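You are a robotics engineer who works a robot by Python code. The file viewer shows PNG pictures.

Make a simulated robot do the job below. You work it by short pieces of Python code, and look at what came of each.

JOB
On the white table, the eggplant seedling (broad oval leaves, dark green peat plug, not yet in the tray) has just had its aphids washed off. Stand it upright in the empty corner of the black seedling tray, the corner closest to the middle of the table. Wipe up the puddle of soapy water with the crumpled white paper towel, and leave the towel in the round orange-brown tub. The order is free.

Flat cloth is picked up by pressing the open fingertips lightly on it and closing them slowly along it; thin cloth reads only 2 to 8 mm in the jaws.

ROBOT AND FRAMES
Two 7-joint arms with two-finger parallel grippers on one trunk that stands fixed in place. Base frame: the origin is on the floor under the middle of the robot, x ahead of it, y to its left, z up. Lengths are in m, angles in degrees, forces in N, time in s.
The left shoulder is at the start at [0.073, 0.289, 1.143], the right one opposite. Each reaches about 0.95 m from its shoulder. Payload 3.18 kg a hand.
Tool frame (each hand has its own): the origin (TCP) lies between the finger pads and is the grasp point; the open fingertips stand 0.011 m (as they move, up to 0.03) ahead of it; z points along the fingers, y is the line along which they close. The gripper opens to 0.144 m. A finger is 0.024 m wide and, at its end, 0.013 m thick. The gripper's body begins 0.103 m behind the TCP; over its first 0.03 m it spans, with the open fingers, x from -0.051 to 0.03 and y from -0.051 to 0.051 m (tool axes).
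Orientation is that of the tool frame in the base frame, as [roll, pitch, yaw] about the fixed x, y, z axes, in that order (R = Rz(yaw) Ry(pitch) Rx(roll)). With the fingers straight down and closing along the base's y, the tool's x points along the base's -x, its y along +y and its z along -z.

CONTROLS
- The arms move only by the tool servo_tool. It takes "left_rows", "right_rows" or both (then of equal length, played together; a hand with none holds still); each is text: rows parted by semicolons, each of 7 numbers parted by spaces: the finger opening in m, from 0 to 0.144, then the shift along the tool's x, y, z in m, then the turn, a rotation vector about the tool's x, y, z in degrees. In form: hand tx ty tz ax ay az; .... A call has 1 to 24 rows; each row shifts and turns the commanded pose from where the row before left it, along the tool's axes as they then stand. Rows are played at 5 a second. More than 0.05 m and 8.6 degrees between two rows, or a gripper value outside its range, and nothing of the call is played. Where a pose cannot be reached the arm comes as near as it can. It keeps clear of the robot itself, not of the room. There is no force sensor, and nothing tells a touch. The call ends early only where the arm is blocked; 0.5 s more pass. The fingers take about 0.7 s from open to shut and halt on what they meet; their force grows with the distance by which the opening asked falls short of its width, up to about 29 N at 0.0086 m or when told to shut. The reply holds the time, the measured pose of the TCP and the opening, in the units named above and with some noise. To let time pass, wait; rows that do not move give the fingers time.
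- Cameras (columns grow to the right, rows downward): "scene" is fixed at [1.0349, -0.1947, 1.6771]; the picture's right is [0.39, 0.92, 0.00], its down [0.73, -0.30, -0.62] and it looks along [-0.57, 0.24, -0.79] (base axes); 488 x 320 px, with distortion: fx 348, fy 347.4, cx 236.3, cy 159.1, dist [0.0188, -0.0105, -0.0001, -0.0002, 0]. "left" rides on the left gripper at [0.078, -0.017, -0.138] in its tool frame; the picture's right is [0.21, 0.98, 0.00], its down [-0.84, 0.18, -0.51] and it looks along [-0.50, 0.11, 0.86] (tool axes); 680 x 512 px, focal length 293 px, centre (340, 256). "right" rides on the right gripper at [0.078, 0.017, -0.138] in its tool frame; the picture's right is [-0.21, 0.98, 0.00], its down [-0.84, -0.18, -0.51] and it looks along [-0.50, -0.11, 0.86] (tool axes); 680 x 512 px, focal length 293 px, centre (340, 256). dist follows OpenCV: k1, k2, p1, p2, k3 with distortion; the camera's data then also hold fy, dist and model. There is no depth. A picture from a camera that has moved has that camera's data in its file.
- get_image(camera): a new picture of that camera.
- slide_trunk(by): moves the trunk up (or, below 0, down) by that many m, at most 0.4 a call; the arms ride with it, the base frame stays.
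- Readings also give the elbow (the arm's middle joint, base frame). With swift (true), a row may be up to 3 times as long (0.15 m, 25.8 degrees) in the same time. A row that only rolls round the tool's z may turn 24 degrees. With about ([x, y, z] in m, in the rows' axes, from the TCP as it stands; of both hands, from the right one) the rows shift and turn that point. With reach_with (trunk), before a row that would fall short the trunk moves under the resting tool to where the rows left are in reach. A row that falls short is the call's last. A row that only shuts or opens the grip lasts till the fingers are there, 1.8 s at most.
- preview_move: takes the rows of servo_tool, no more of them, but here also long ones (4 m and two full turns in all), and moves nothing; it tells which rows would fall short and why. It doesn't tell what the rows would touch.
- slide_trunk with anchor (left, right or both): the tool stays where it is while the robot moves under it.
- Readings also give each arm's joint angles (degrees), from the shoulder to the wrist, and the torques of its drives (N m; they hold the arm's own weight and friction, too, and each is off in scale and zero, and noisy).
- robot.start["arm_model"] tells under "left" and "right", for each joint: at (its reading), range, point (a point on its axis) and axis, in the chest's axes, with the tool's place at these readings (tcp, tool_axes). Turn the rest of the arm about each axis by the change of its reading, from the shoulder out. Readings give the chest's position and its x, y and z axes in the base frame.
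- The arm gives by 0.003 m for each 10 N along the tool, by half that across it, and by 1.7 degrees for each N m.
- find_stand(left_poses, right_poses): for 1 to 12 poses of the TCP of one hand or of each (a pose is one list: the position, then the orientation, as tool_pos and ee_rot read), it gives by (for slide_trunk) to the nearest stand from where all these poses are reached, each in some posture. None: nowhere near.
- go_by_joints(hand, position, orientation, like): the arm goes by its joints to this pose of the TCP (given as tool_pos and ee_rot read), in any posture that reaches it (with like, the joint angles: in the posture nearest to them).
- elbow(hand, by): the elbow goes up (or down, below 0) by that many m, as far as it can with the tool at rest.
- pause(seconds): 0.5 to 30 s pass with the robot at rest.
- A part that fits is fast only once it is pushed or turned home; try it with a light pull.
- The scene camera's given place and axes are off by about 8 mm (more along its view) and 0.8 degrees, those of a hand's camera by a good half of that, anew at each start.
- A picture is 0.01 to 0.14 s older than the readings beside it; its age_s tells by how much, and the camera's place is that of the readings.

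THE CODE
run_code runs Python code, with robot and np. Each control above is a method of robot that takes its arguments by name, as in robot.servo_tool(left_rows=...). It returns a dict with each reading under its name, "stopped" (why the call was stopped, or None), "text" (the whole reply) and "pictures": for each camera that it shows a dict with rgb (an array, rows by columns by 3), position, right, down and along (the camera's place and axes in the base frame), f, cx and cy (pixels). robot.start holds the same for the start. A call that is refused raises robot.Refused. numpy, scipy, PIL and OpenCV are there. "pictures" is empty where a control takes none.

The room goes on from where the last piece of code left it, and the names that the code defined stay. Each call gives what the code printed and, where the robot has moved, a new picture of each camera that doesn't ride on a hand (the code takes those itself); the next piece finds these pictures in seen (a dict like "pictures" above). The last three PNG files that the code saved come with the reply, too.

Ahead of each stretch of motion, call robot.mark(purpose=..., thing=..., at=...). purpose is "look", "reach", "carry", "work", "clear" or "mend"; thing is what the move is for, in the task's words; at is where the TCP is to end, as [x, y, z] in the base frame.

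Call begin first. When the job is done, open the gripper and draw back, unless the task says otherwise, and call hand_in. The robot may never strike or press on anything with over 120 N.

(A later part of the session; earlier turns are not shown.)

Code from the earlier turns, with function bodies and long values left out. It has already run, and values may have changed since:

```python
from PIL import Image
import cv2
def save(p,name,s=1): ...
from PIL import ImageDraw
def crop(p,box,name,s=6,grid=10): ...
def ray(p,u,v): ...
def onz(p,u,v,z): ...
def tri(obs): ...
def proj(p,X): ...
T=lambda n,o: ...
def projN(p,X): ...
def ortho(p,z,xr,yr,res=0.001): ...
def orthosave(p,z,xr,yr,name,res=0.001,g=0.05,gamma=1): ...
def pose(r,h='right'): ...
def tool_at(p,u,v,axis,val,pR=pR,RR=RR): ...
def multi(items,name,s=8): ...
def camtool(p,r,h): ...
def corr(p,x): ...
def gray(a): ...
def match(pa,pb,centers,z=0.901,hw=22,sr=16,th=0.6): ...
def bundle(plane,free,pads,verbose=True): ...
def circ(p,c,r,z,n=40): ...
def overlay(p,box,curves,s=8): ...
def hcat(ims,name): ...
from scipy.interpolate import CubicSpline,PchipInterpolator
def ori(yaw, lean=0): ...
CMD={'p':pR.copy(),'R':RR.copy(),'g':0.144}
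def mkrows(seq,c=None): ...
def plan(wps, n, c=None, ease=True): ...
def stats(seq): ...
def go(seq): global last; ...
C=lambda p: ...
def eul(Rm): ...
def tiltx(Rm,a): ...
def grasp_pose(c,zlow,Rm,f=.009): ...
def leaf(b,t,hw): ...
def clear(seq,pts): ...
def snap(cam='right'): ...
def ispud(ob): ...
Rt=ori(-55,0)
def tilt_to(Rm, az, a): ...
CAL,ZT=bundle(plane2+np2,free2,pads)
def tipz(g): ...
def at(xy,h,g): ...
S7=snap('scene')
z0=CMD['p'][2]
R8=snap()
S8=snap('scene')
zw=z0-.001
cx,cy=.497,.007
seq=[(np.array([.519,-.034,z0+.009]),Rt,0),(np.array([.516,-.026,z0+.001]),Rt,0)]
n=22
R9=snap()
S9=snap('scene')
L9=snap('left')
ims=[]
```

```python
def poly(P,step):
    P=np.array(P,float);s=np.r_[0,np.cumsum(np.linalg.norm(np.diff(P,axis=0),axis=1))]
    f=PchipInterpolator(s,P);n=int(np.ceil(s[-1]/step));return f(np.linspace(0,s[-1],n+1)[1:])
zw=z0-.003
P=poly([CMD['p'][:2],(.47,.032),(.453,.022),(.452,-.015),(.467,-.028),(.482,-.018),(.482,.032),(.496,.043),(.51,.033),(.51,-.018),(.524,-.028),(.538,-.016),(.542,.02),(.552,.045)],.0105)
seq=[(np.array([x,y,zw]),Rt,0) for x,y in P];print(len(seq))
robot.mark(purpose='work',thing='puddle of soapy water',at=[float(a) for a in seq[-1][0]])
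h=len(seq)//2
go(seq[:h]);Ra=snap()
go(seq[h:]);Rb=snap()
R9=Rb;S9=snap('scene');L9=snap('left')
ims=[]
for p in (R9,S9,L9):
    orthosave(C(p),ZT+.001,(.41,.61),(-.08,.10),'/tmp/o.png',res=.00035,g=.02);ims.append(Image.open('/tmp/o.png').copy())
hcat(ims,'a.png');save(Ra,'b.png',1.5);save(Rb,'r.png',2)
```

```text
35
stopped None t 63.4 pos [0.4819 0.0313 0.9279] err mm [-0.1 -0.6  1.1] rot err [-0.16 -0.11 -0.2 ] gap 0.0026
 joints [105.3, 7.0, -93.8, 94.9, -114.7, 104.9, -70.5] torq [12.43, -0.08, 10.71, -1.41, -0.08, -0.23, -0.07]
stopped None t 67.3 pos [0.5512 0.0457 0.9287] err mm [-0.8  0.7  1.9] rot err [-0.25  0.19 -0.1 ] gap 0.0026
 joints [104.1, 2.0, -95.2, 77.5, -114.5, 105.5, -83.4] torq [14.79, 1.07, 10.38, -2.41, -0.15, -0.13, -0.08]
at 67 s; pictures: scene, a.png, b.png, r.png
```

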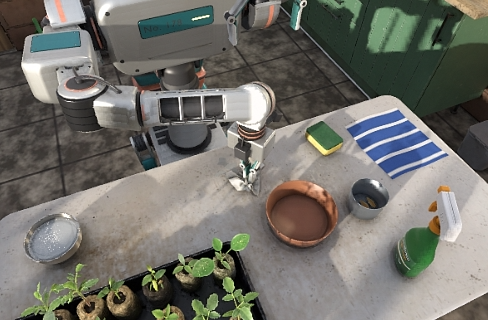

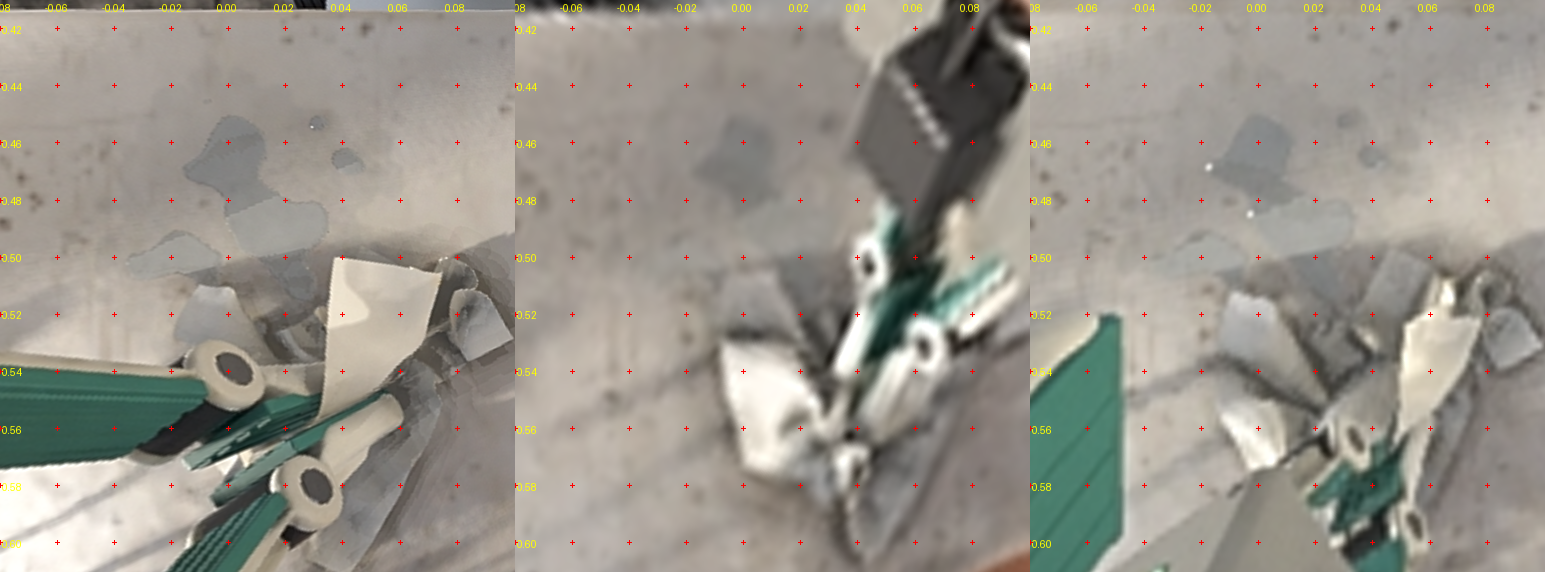

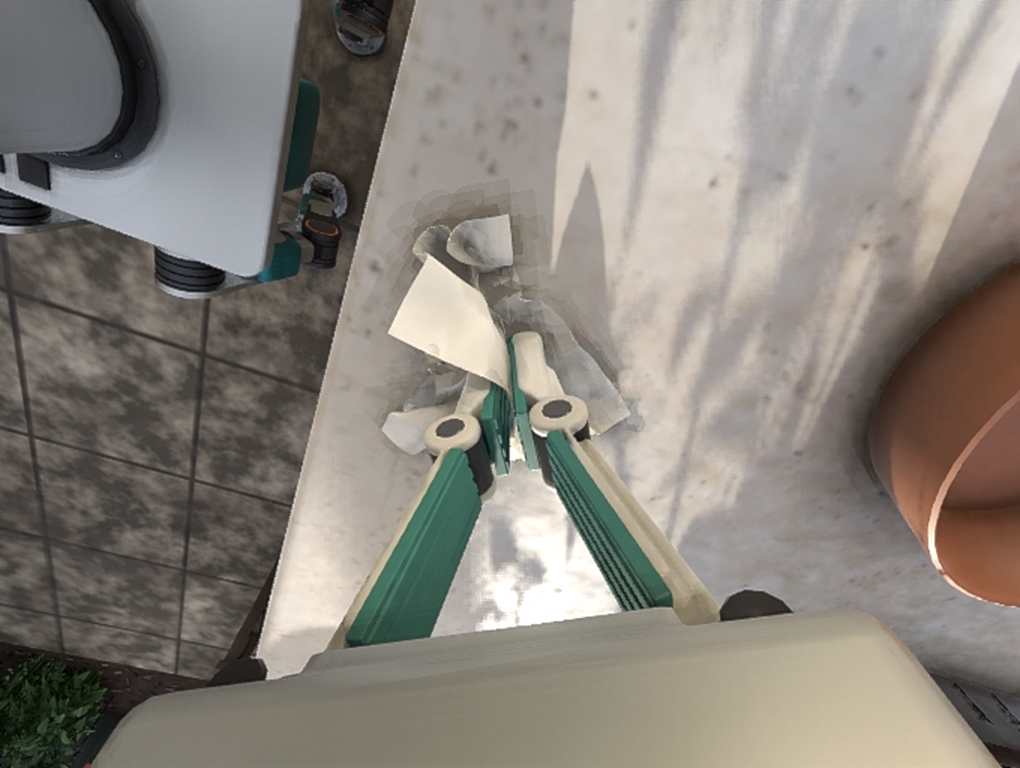

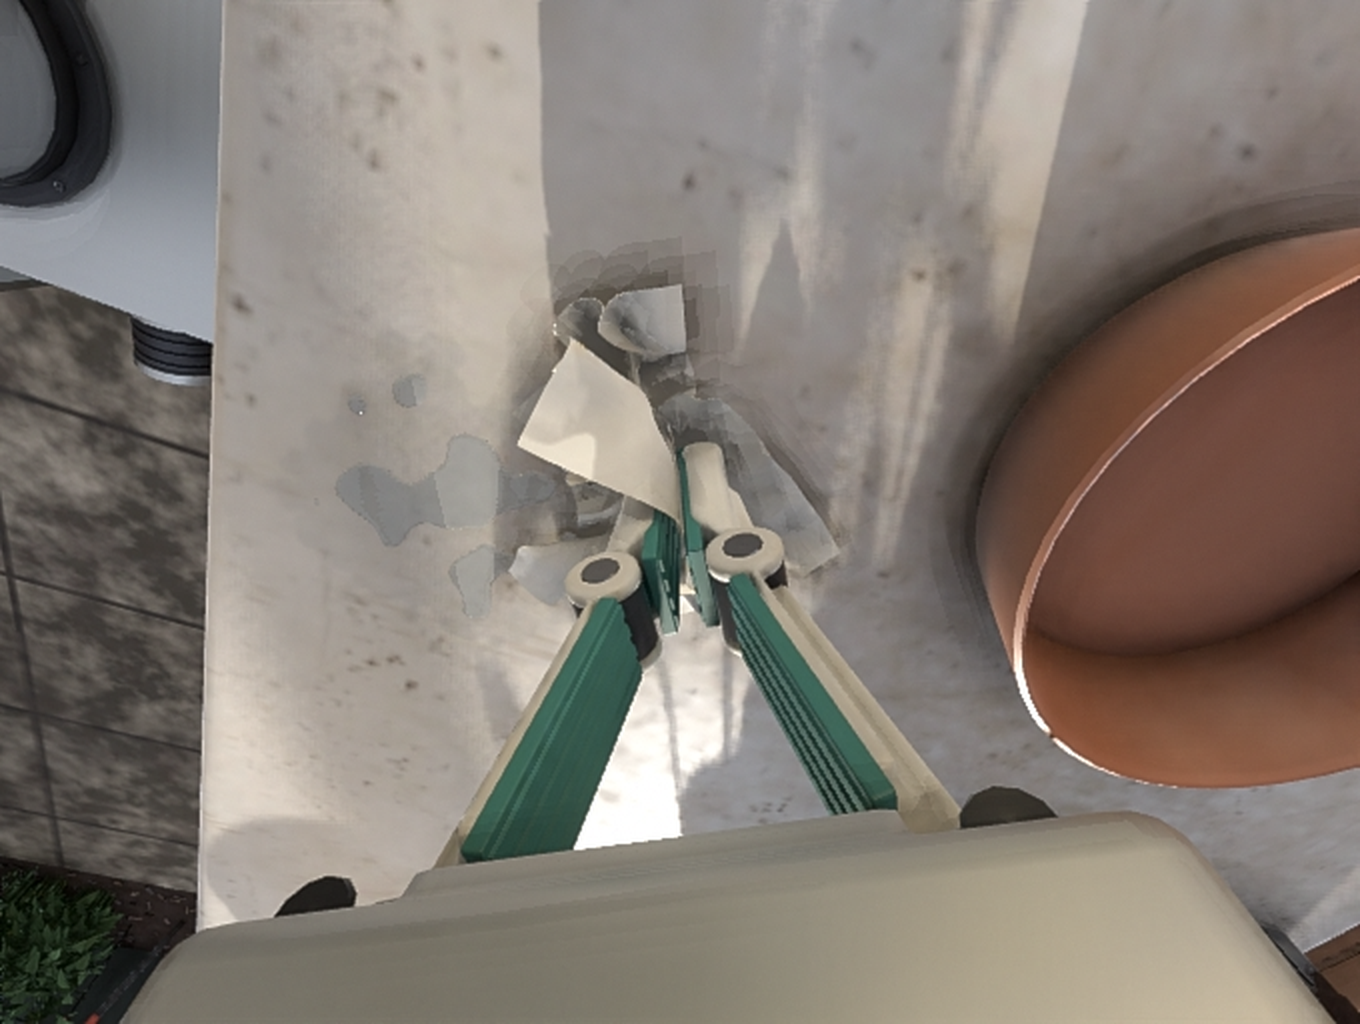

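```python
crop(S9,(205,140,285,210),'a.png',14)
crop(L9,(205,150,325,280),'b.png',8)
crop(R9,(150,125,440,330),'c.png',5,grid=20)
```

```text
at 67 s; pictures: a.png, b.png, c.png
```

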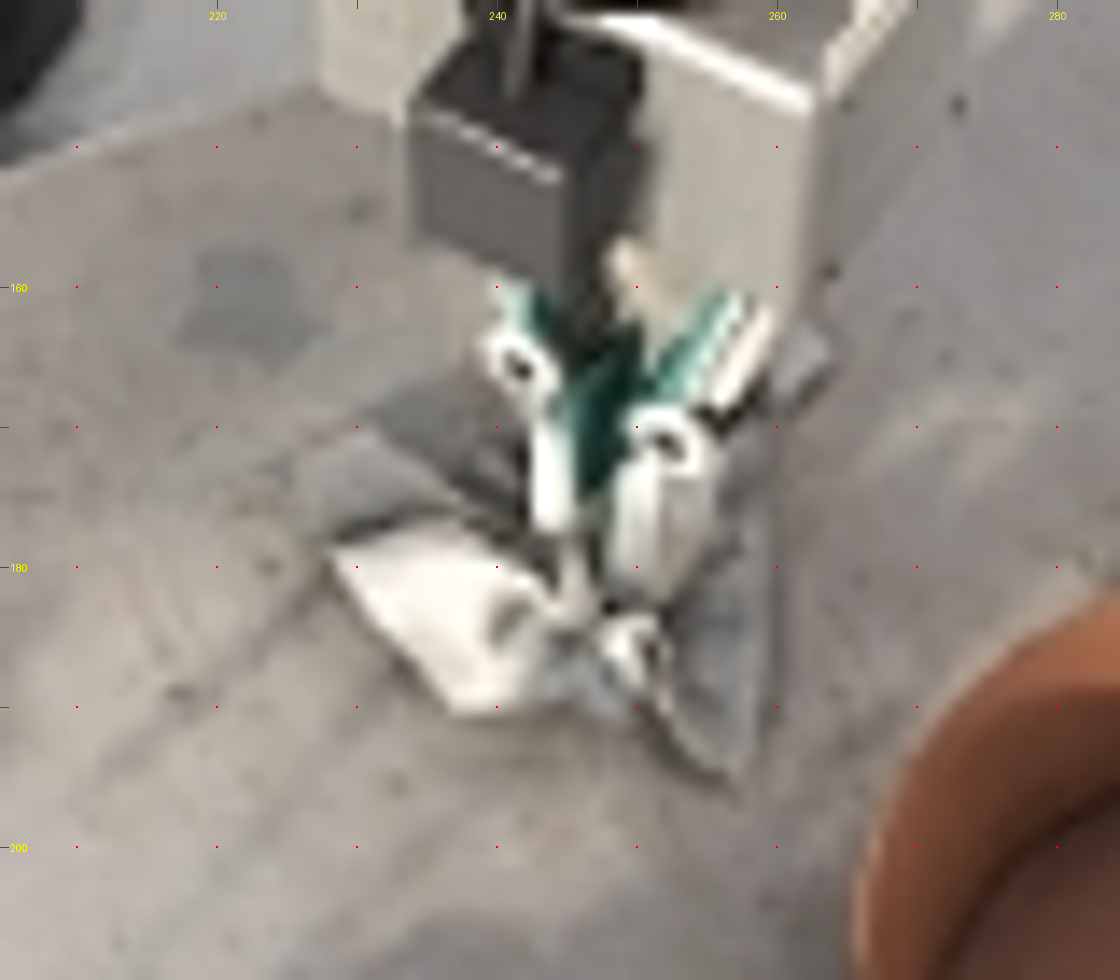

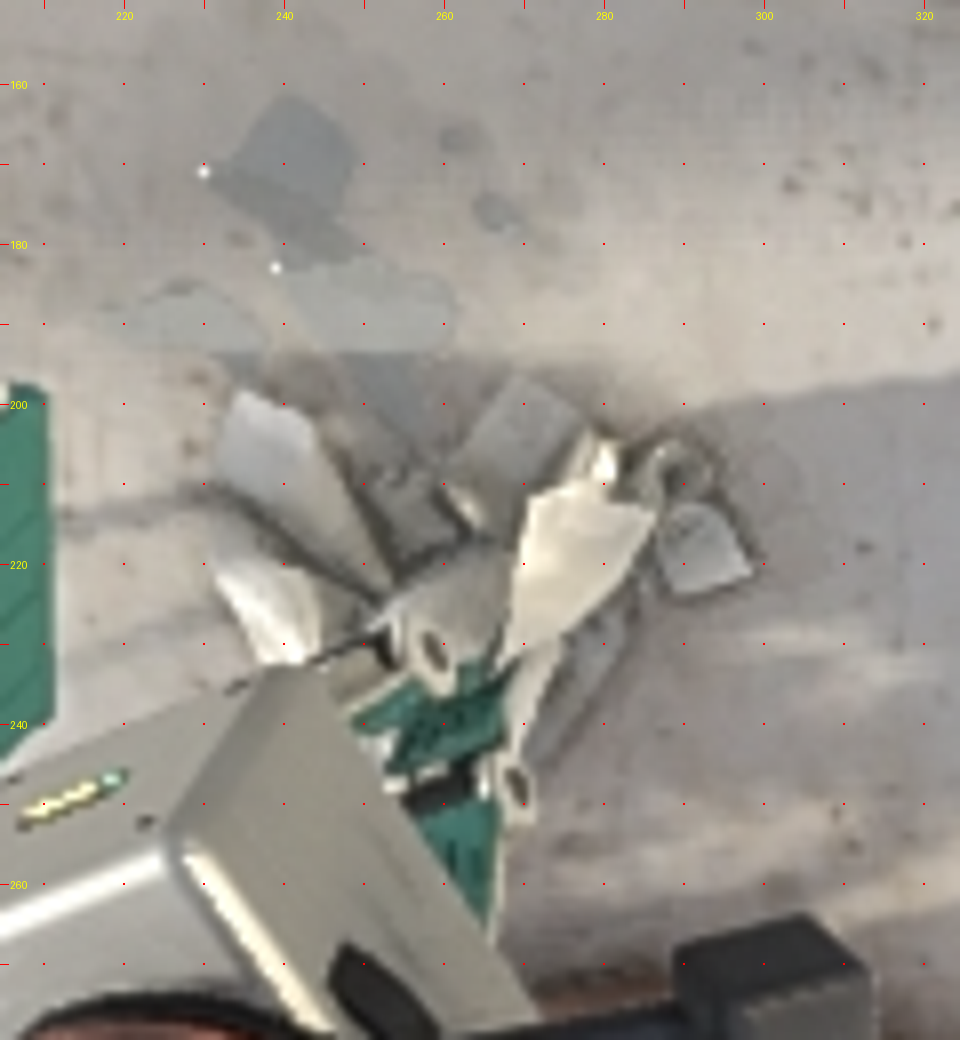

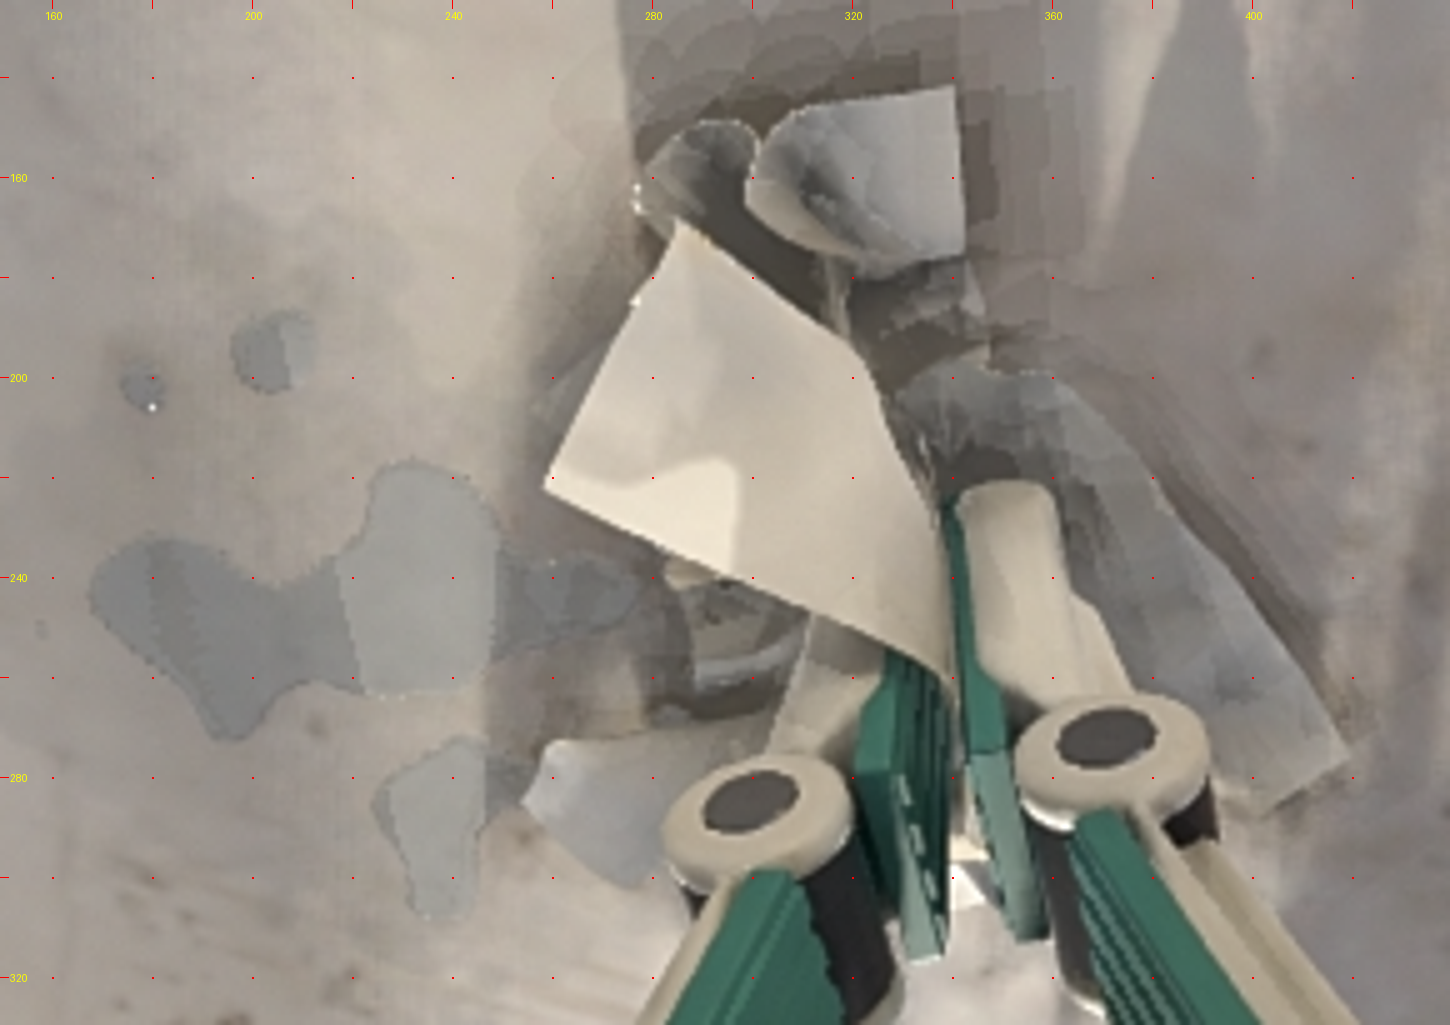

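```python
a,b,c=C(S9),C(L9),C(R9);tip=pose(last)[0]*[1,1,0]+[0,0,ZT]
for n,o in dict(w1=[(a,228,178.7),(b,231,219)],w2=[(a,230.5,170.5),(b,234,198.5),(c,259,273)],w2b=[(a,225.5,172.5),(b,231,209),(c,276,302)],flap=[(b,271,211.5),(c,258,222)],flap2=[(b,286,213),(c,285,169)],far=[(a,257,195.5),(c,402,287)],px=[(a,264,165),(b,298.5,221),(c,340,141.5)]).items():
    X,e=tri(o);print(n,(X-tip).round(3),e)
def tilted(az,ang):
    Q=tilt_to(Rt,az,ang);return Q
for ang in (30,40):
    Q=tilted(90,ang)
    ps=[np.array([x,y,ZT+.011])-.0268*Q[:,2] for x,y in ((.52,.05),(.46,.06),(.46,0),(.52,0))]
    print(ang,robot.preview_move(right_rows=mkrows([(p,Q,0) for p in ps]))['text'])
```

```text
w1 [-0.01  -0.056  0.019] [0.0017, 0.0017]
w2 [-0.041 -0.044  0.009] [0.0055, 0.009, 0.0042]
w2b [-0.027 -0.054  0.019] [0.0048, 0.0007, 0.005]
flap [-0.047  0.013  0.043] [0.0, 0.0]
flap2 [-0.043  0.035  0.029] [0.0013, 0.0013]
far [ 0.055 -0.01   0.006] [0.0062, 0.0062]
px [-0.023  0.054  0.006] [0.0001, 0.0004, 0.0004]
30 every row is in reach
40 every row is in reach
at 67 s; pictures: scene
```

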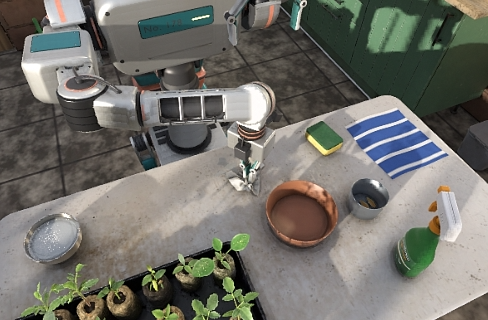

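```python
def tpose(x,y,az,ang,h=0.0):
    Q=tilt_to(Rt,az,ang)
    low=max((Q@np.array([sx*.012,sy*.0143,0]))[2] for sx in(-1,1) for sy in(-1,1))
    return (np.array([x,y,ZT+low+h])-.0269*Q[:,2],Q,0)
seq=[tpose(x,y,75,a,h) for x,y,a,h in [(.548,.05,6,.003),(.542,.056,14,.004),(.535,.062,22,.004),(.528,.066,30,.003),(.522,.067,37,.001),(.518,.064,42,0)]]
P=poly([(.518,.064),(.515,.04),(.513,.005),(.497,-.002),(.48,.005),(.476,.04),(.478,.095)],.0062)
seq+=[tpose(x,y,75,42,-.0003) for x,y in P];print(len(seq),stats(seq))
t=robot.preview_move(right_rows=mkrows(seq[::2]))['text'];print(t)
if 'every row is in reach' in t:
    robot.mark(purpose='work',thing='puddle of soapy water',at=[float(a) for a in seq[-1][0]])
    go(seq[:19]);Ra=snap();La=snap('left')
    go(seq[19:]);R9=snap();S9=snap('scene');L9=snap('left')
    ims=[]
    for p in (R9,S9,L9):
        orthosave(C(p),ZT+.001,(.41,.61),(-.07,.13),'/tmp/o.png',res=.0004,g=.02);ims.append(Image.open('/tmp/o.png').copy())
    hcat(ims,'a.png');crop(La,(185,130,345,280),'b.png',6);save(R9,'r.png',2)
```

```text
36 (np.float64(0.0084), np.float64(8.0))
every row is in reach
stopped None t 71.5 pos [ 0.4885 -0.019   0.9329] err mm [-0.1 -0.  -0.6] rot err [ 0.01 -0.12  0.  ] gap 0.0026
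 joints [79.0, 40.6, -74.9, 123.2, -121.8, 68.4, -62.8] torq [11.95, 2.21, 11.43, 1.95, -0.06, -0.35, -0.13]
stopped None t 75.3 pos [0.473  0.0771 0.9354] err mm [-0.3 -0.5  1.9] rot err [-0.04  0.08  0.09] gap 0.0026
 joints [80.9, 25.4, -78.0, 118.7, -131.7, 71.6, -51.9] torq [13.22, -1.05, 11.85, 2.28, -0.34, -0.35, -0.08]
at 75 s; pictures: scene, a.png, b.png, r.png
```

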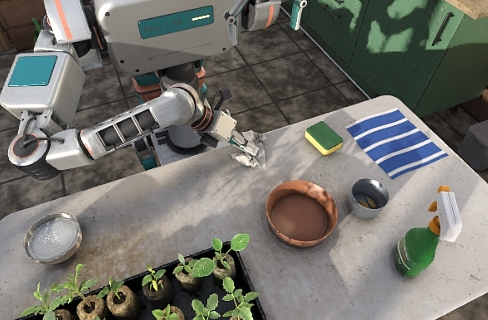

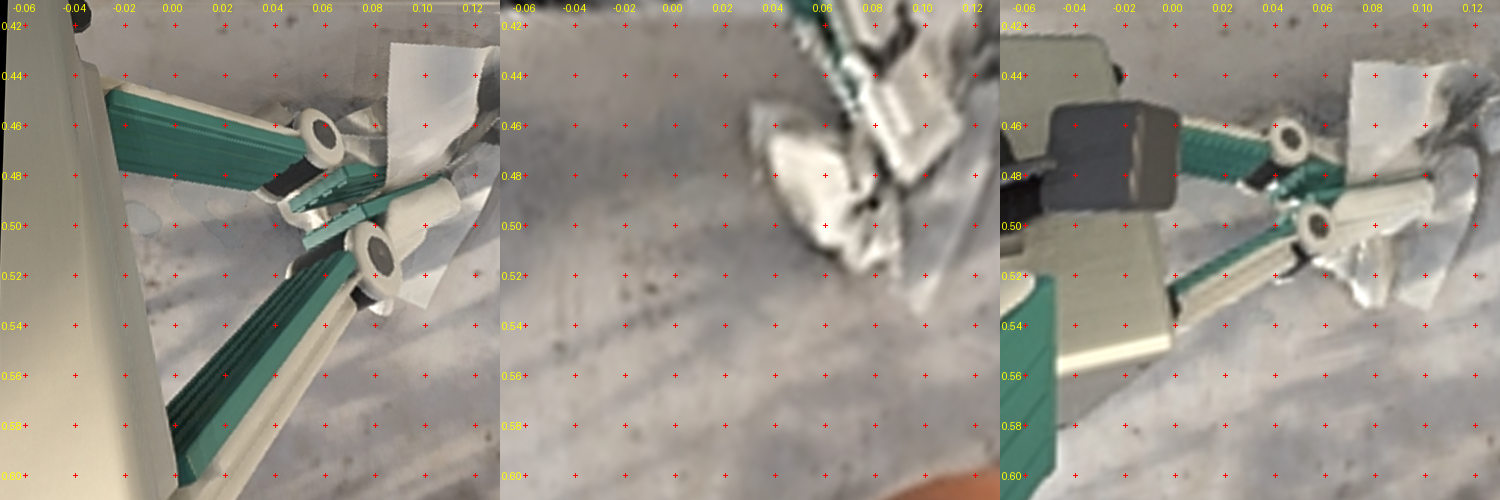

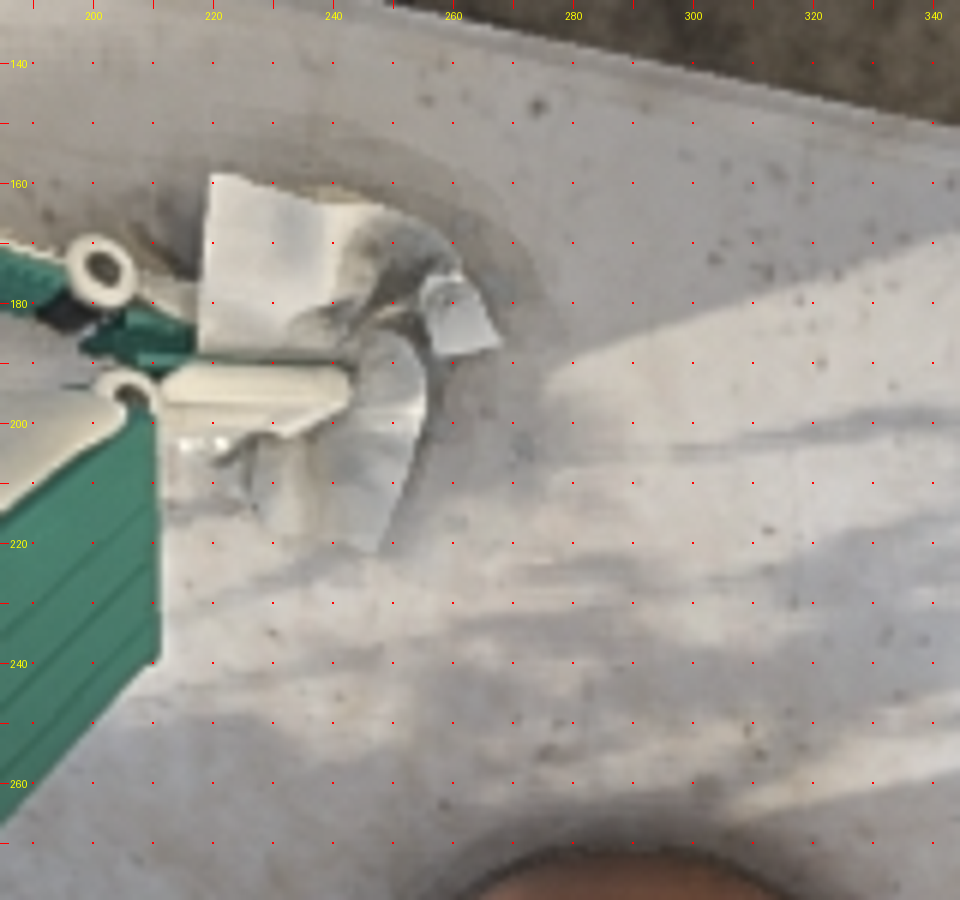

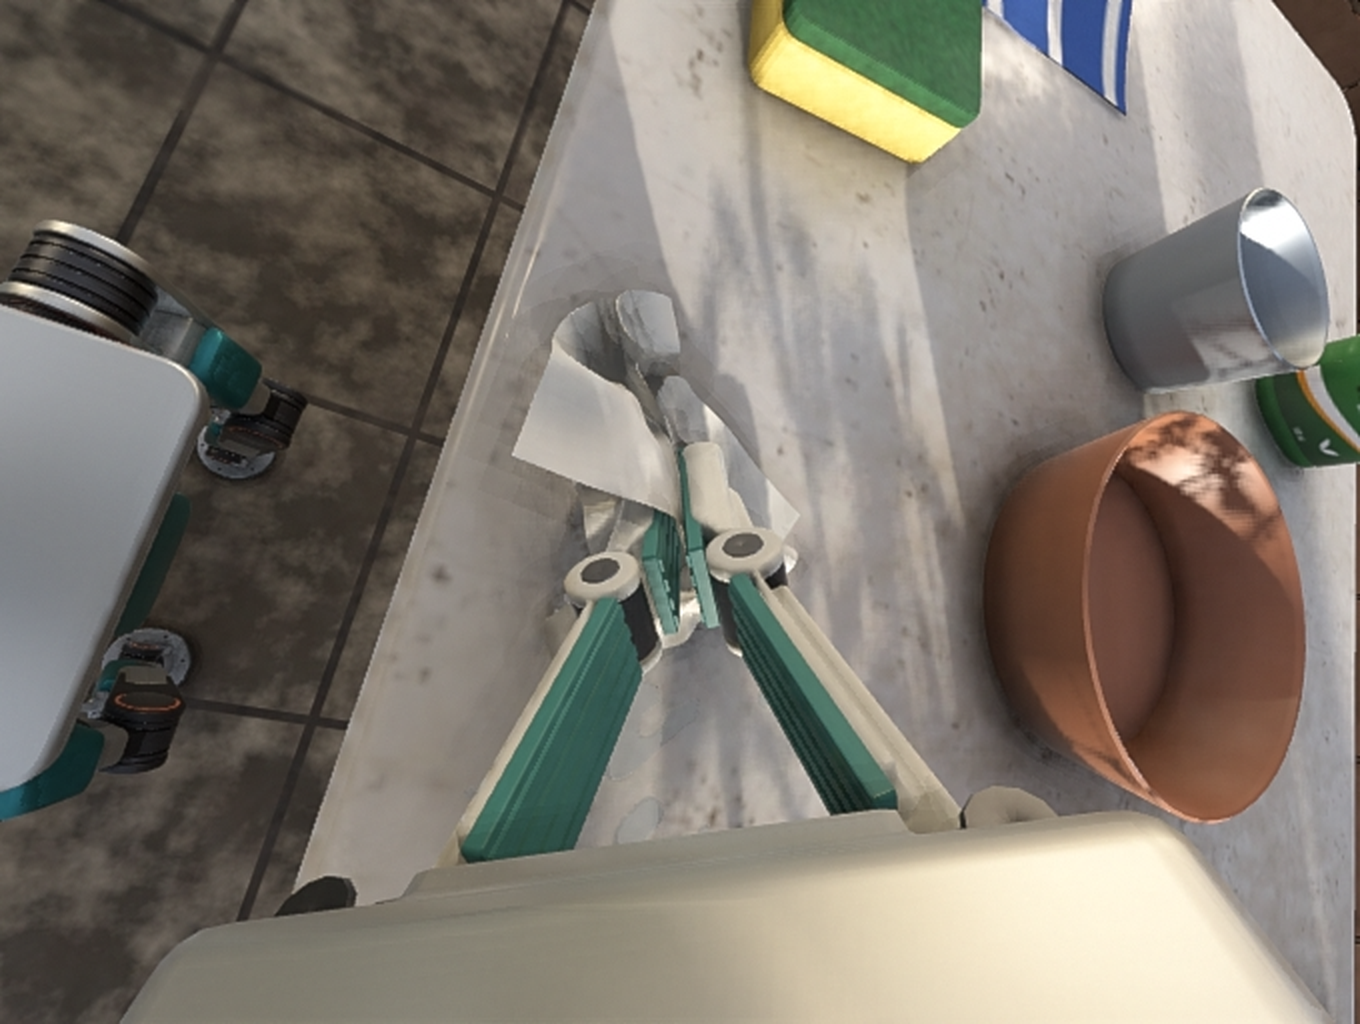

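```python
def enh(p,xr,yr,res=.0003):
    a=ortho(C(p),ZT+.0005,xr,yr,res).astype(float)
    b=(a[...,2]-a[...,0]);b=cv2.GaussianBlur(b,(0,0),1.5)
    return Image.fromarray(np.clip((b+25)*7,0,255).astype(np.uint8)).convert('RGB')
xr,yr=(.43,.58),(-.06,.09)
hcat([enh(p,xr,yr) for p in (R9,S9,L9)],'a.png')
crop(R9,(240,270,400,430),'b.png',7)
crop(S9,(205,130,285,200),'c.png',14)
```

```text
at 75 s; pictures: a.png, b.png, c.png
```

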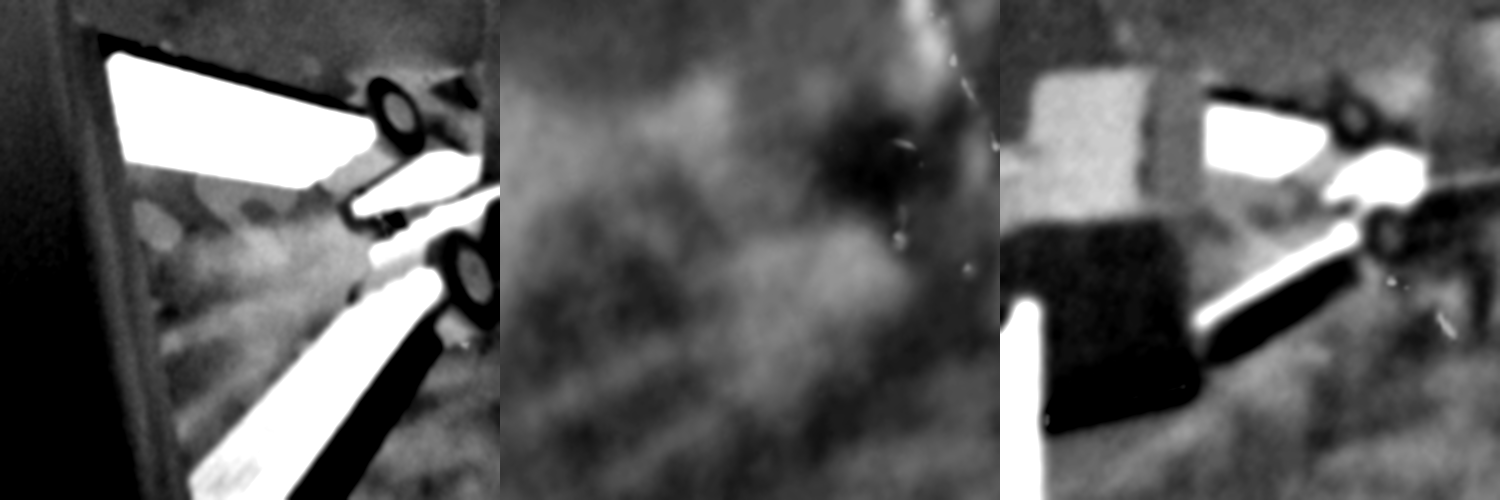

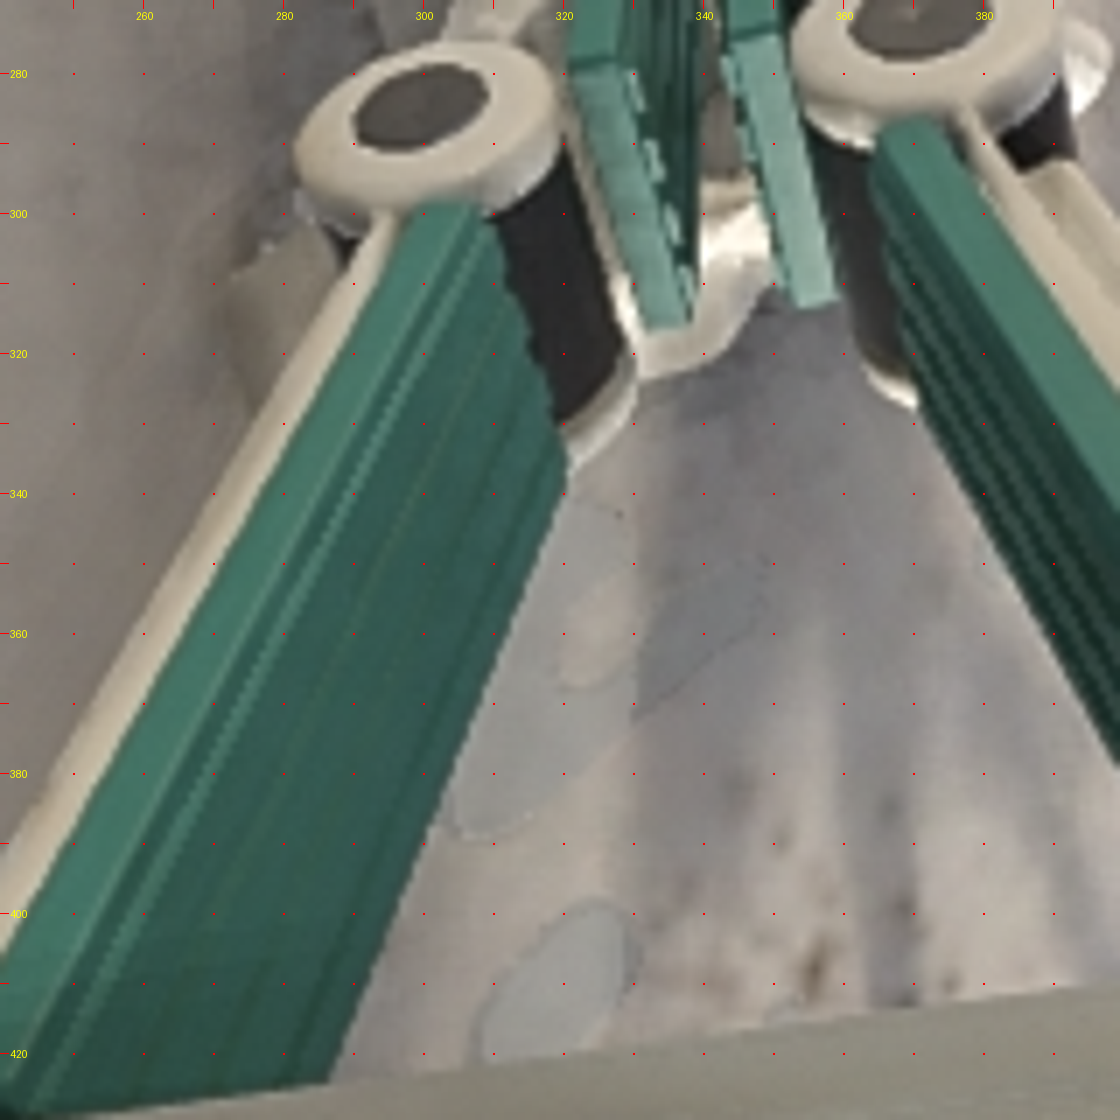

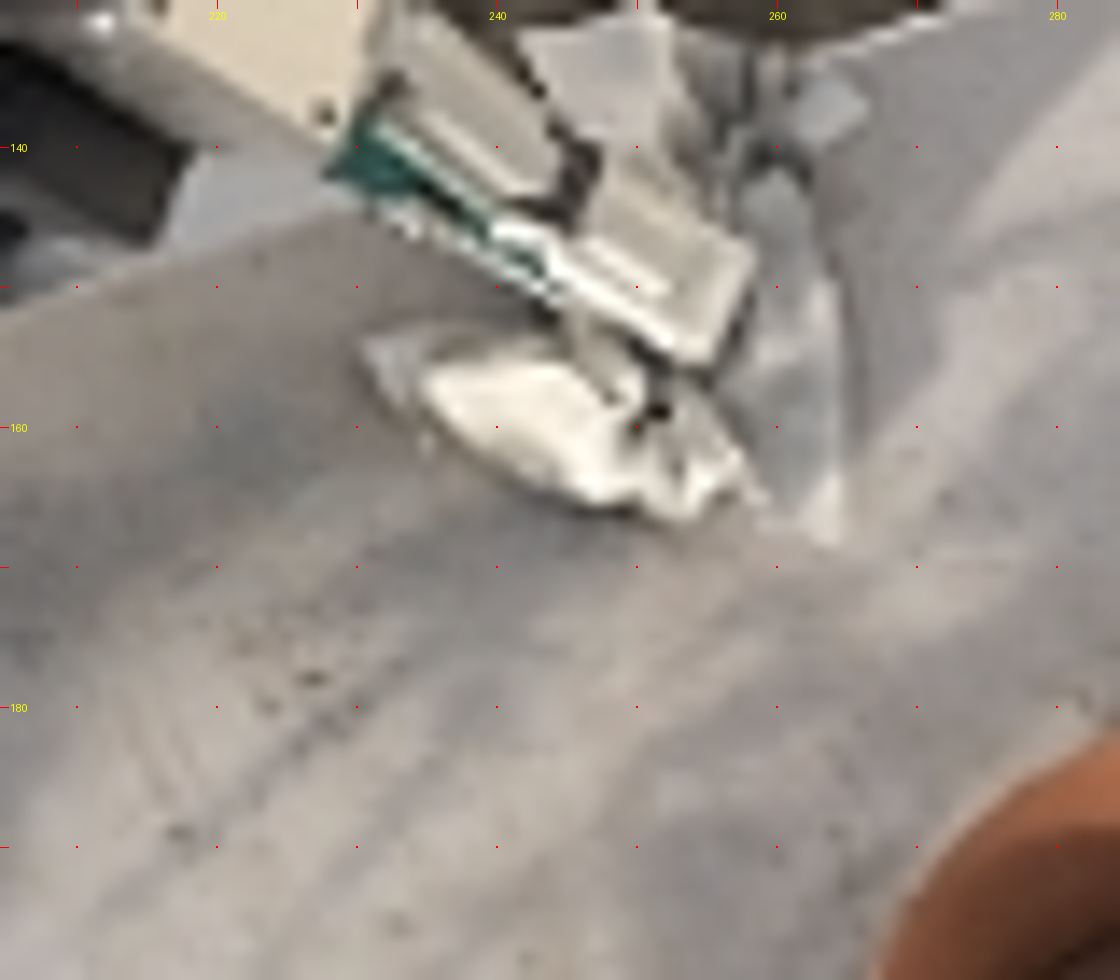

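```python
P=poly([(.478,.095),(.488,.06),(.487,.028),(.47,.02),(.455,.035),(.458,.055)],.0055)
seq=[tpose(x,y,80,min(42+2.5*(i+1),52),-.0003) for i,(x,y) in enumerate(P)][:24];print(len(seq),stats(seq))
t=robot.preview_move(right_rows=mkrows(seq))['text'];print(t)
def look(name='a.png',xr=(.41,.61),yr=(-.07,.13)):
    global R9,S9,L9
    R9=snap();S9=snap('scene');L9=snap('left');ims=[]
    for p in (R9,S9,L9):
        orthosave(C(p),ZT+.001,xr,yr,'/tmp/o.png',res=.0004,g=.02);ims.append(Image.open('/tmp/o.png').copy())
    hcat(ims,name)
if 'every row is in reach' in t:
    robot.mark(purpose='work',thing='puddle of soapy water',at=[float(a) for a in seq[-1][0]])
    go(seq);look();crop(S9,(190,130,280,200),'c.png',12);save(R9,'r.png',2)
```

```text
24 (np.float64(0.0073), np.float64(4.45))
every row is in reach
stopped None t 80.7 pos [0.4539 0.0346 0.9325] err mm [-0.4  0.5  0.2] rot err [ 0.06  0.13 -0.05] gap 0.0026
 joints [70.2, 37.0, -71.9, 125.6, -125.4, 59.9, -56.7] torq [11.77, 1.06, 10.83, 2.93, -0.21, -0.45, -0.09]
at 81 s; pictures: scene, a.png, c.png, r.png
```

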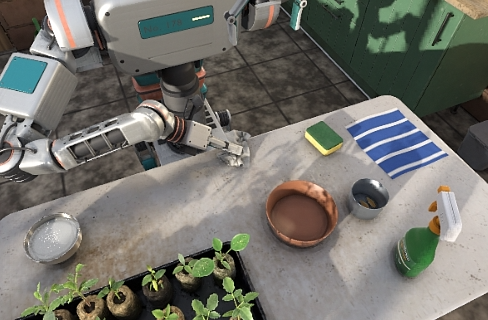

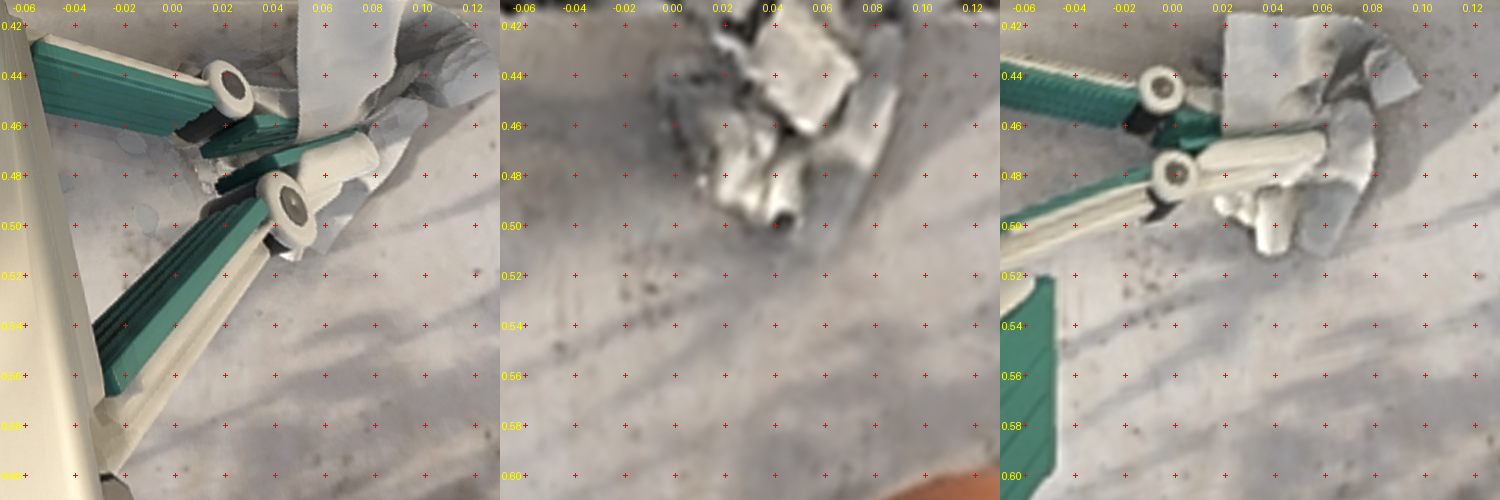

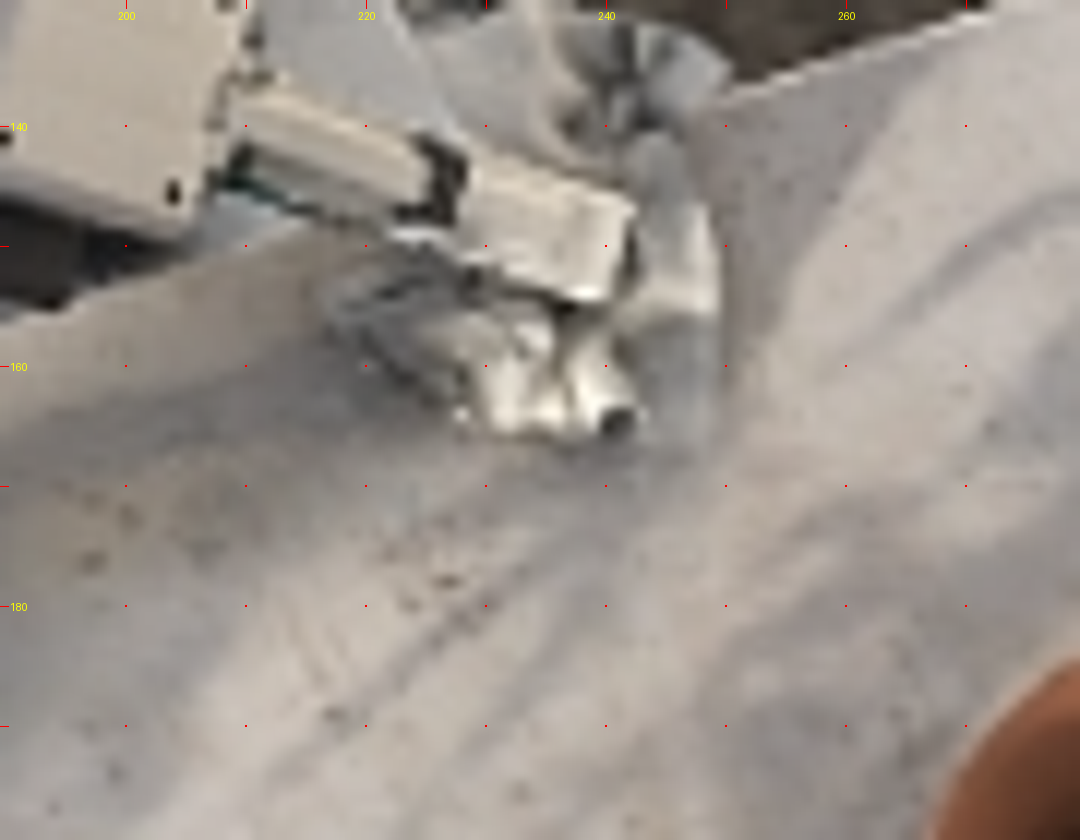

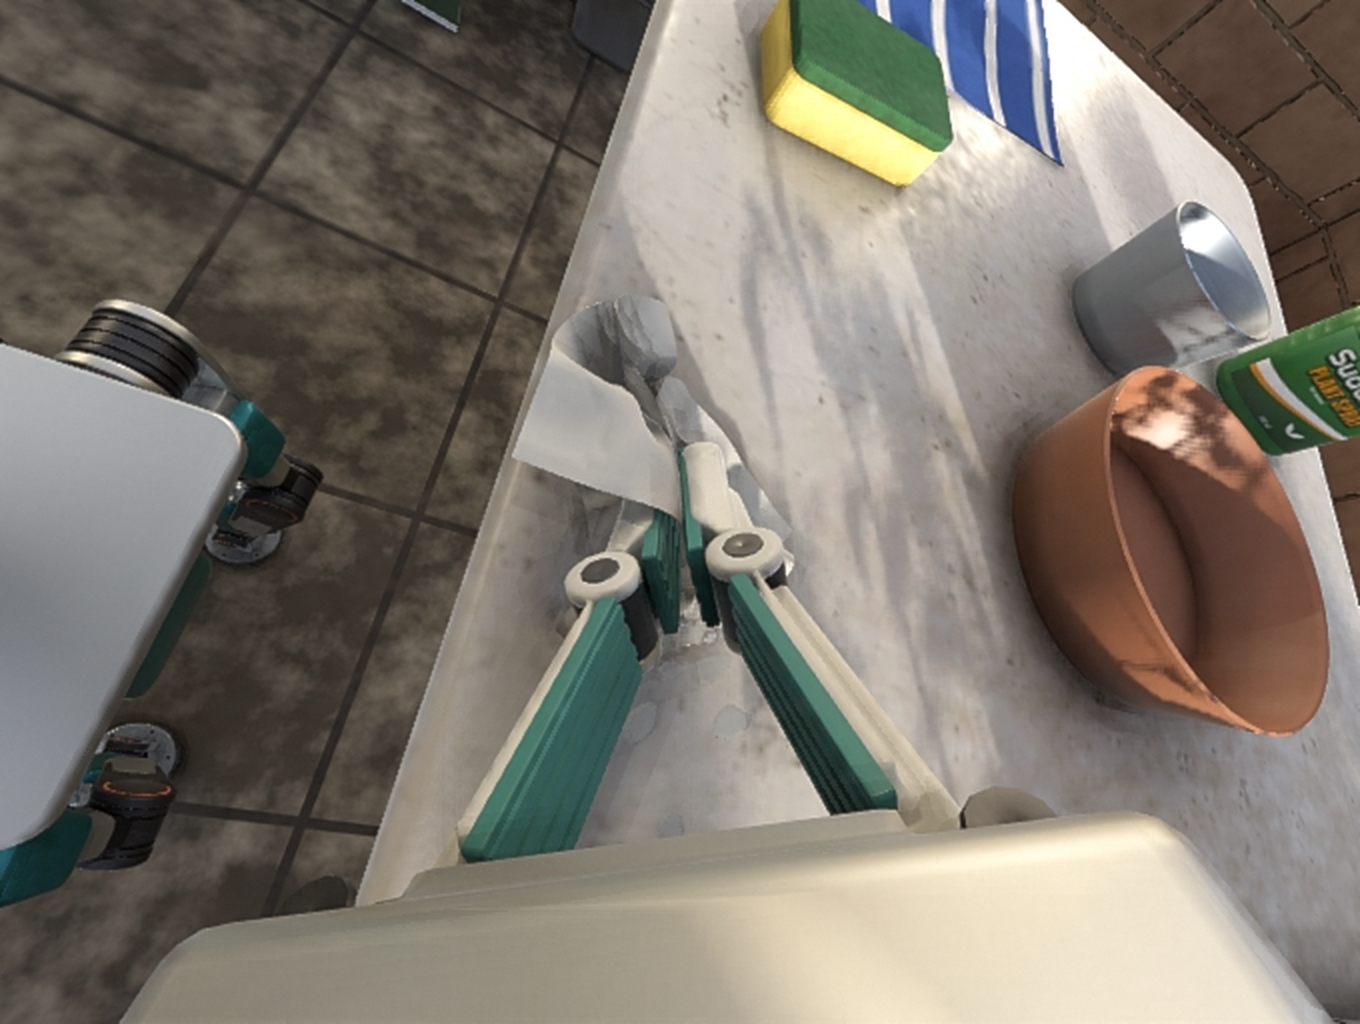

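```python
def contrast(p,xr,yr,res=.00025):
    a=ortho(C(p),ZT+.0005,xr,yr,res).astype(float)
    m=np.median(a.reshape(-1,3),0);a=np.clip((a-m)*2.6+140,0,255).astype(np.uint8)
    im=Image.fromarray(a);d=ImageDraw.Draw(im);g=.02
    for x in np.arange(np.ceil(xr[0]/g)*g,xr[1],g):
        d.text((2,(x-xr[0])/res-5),'%.2f'%x,fill=(255,255,0))
        for y in np.arange(np.ceil(yr[0]/g)*g,yr[1],g):
            X,Y=(y-yr[0])/res,(x-xr[0])/res;d.rectangle([X-1,Y-1,X,Y],fill=(255,0,0))
    for y in np.arange(np.ceil(yr[0]/g)*g,yr[1],g): d.text(((y-yr[0])/res-12,2),'%.2f'%y,fill=(255,255,0))
    return im
hcat([contrast(p,(.42,.58),(-.07,.07)) for p in (R9,S9,L9)],'a.png')
crop(R9,(260,290,420,430),'b.png',7)
```

```text
at 81 s; pictures: a.png, b.png
```

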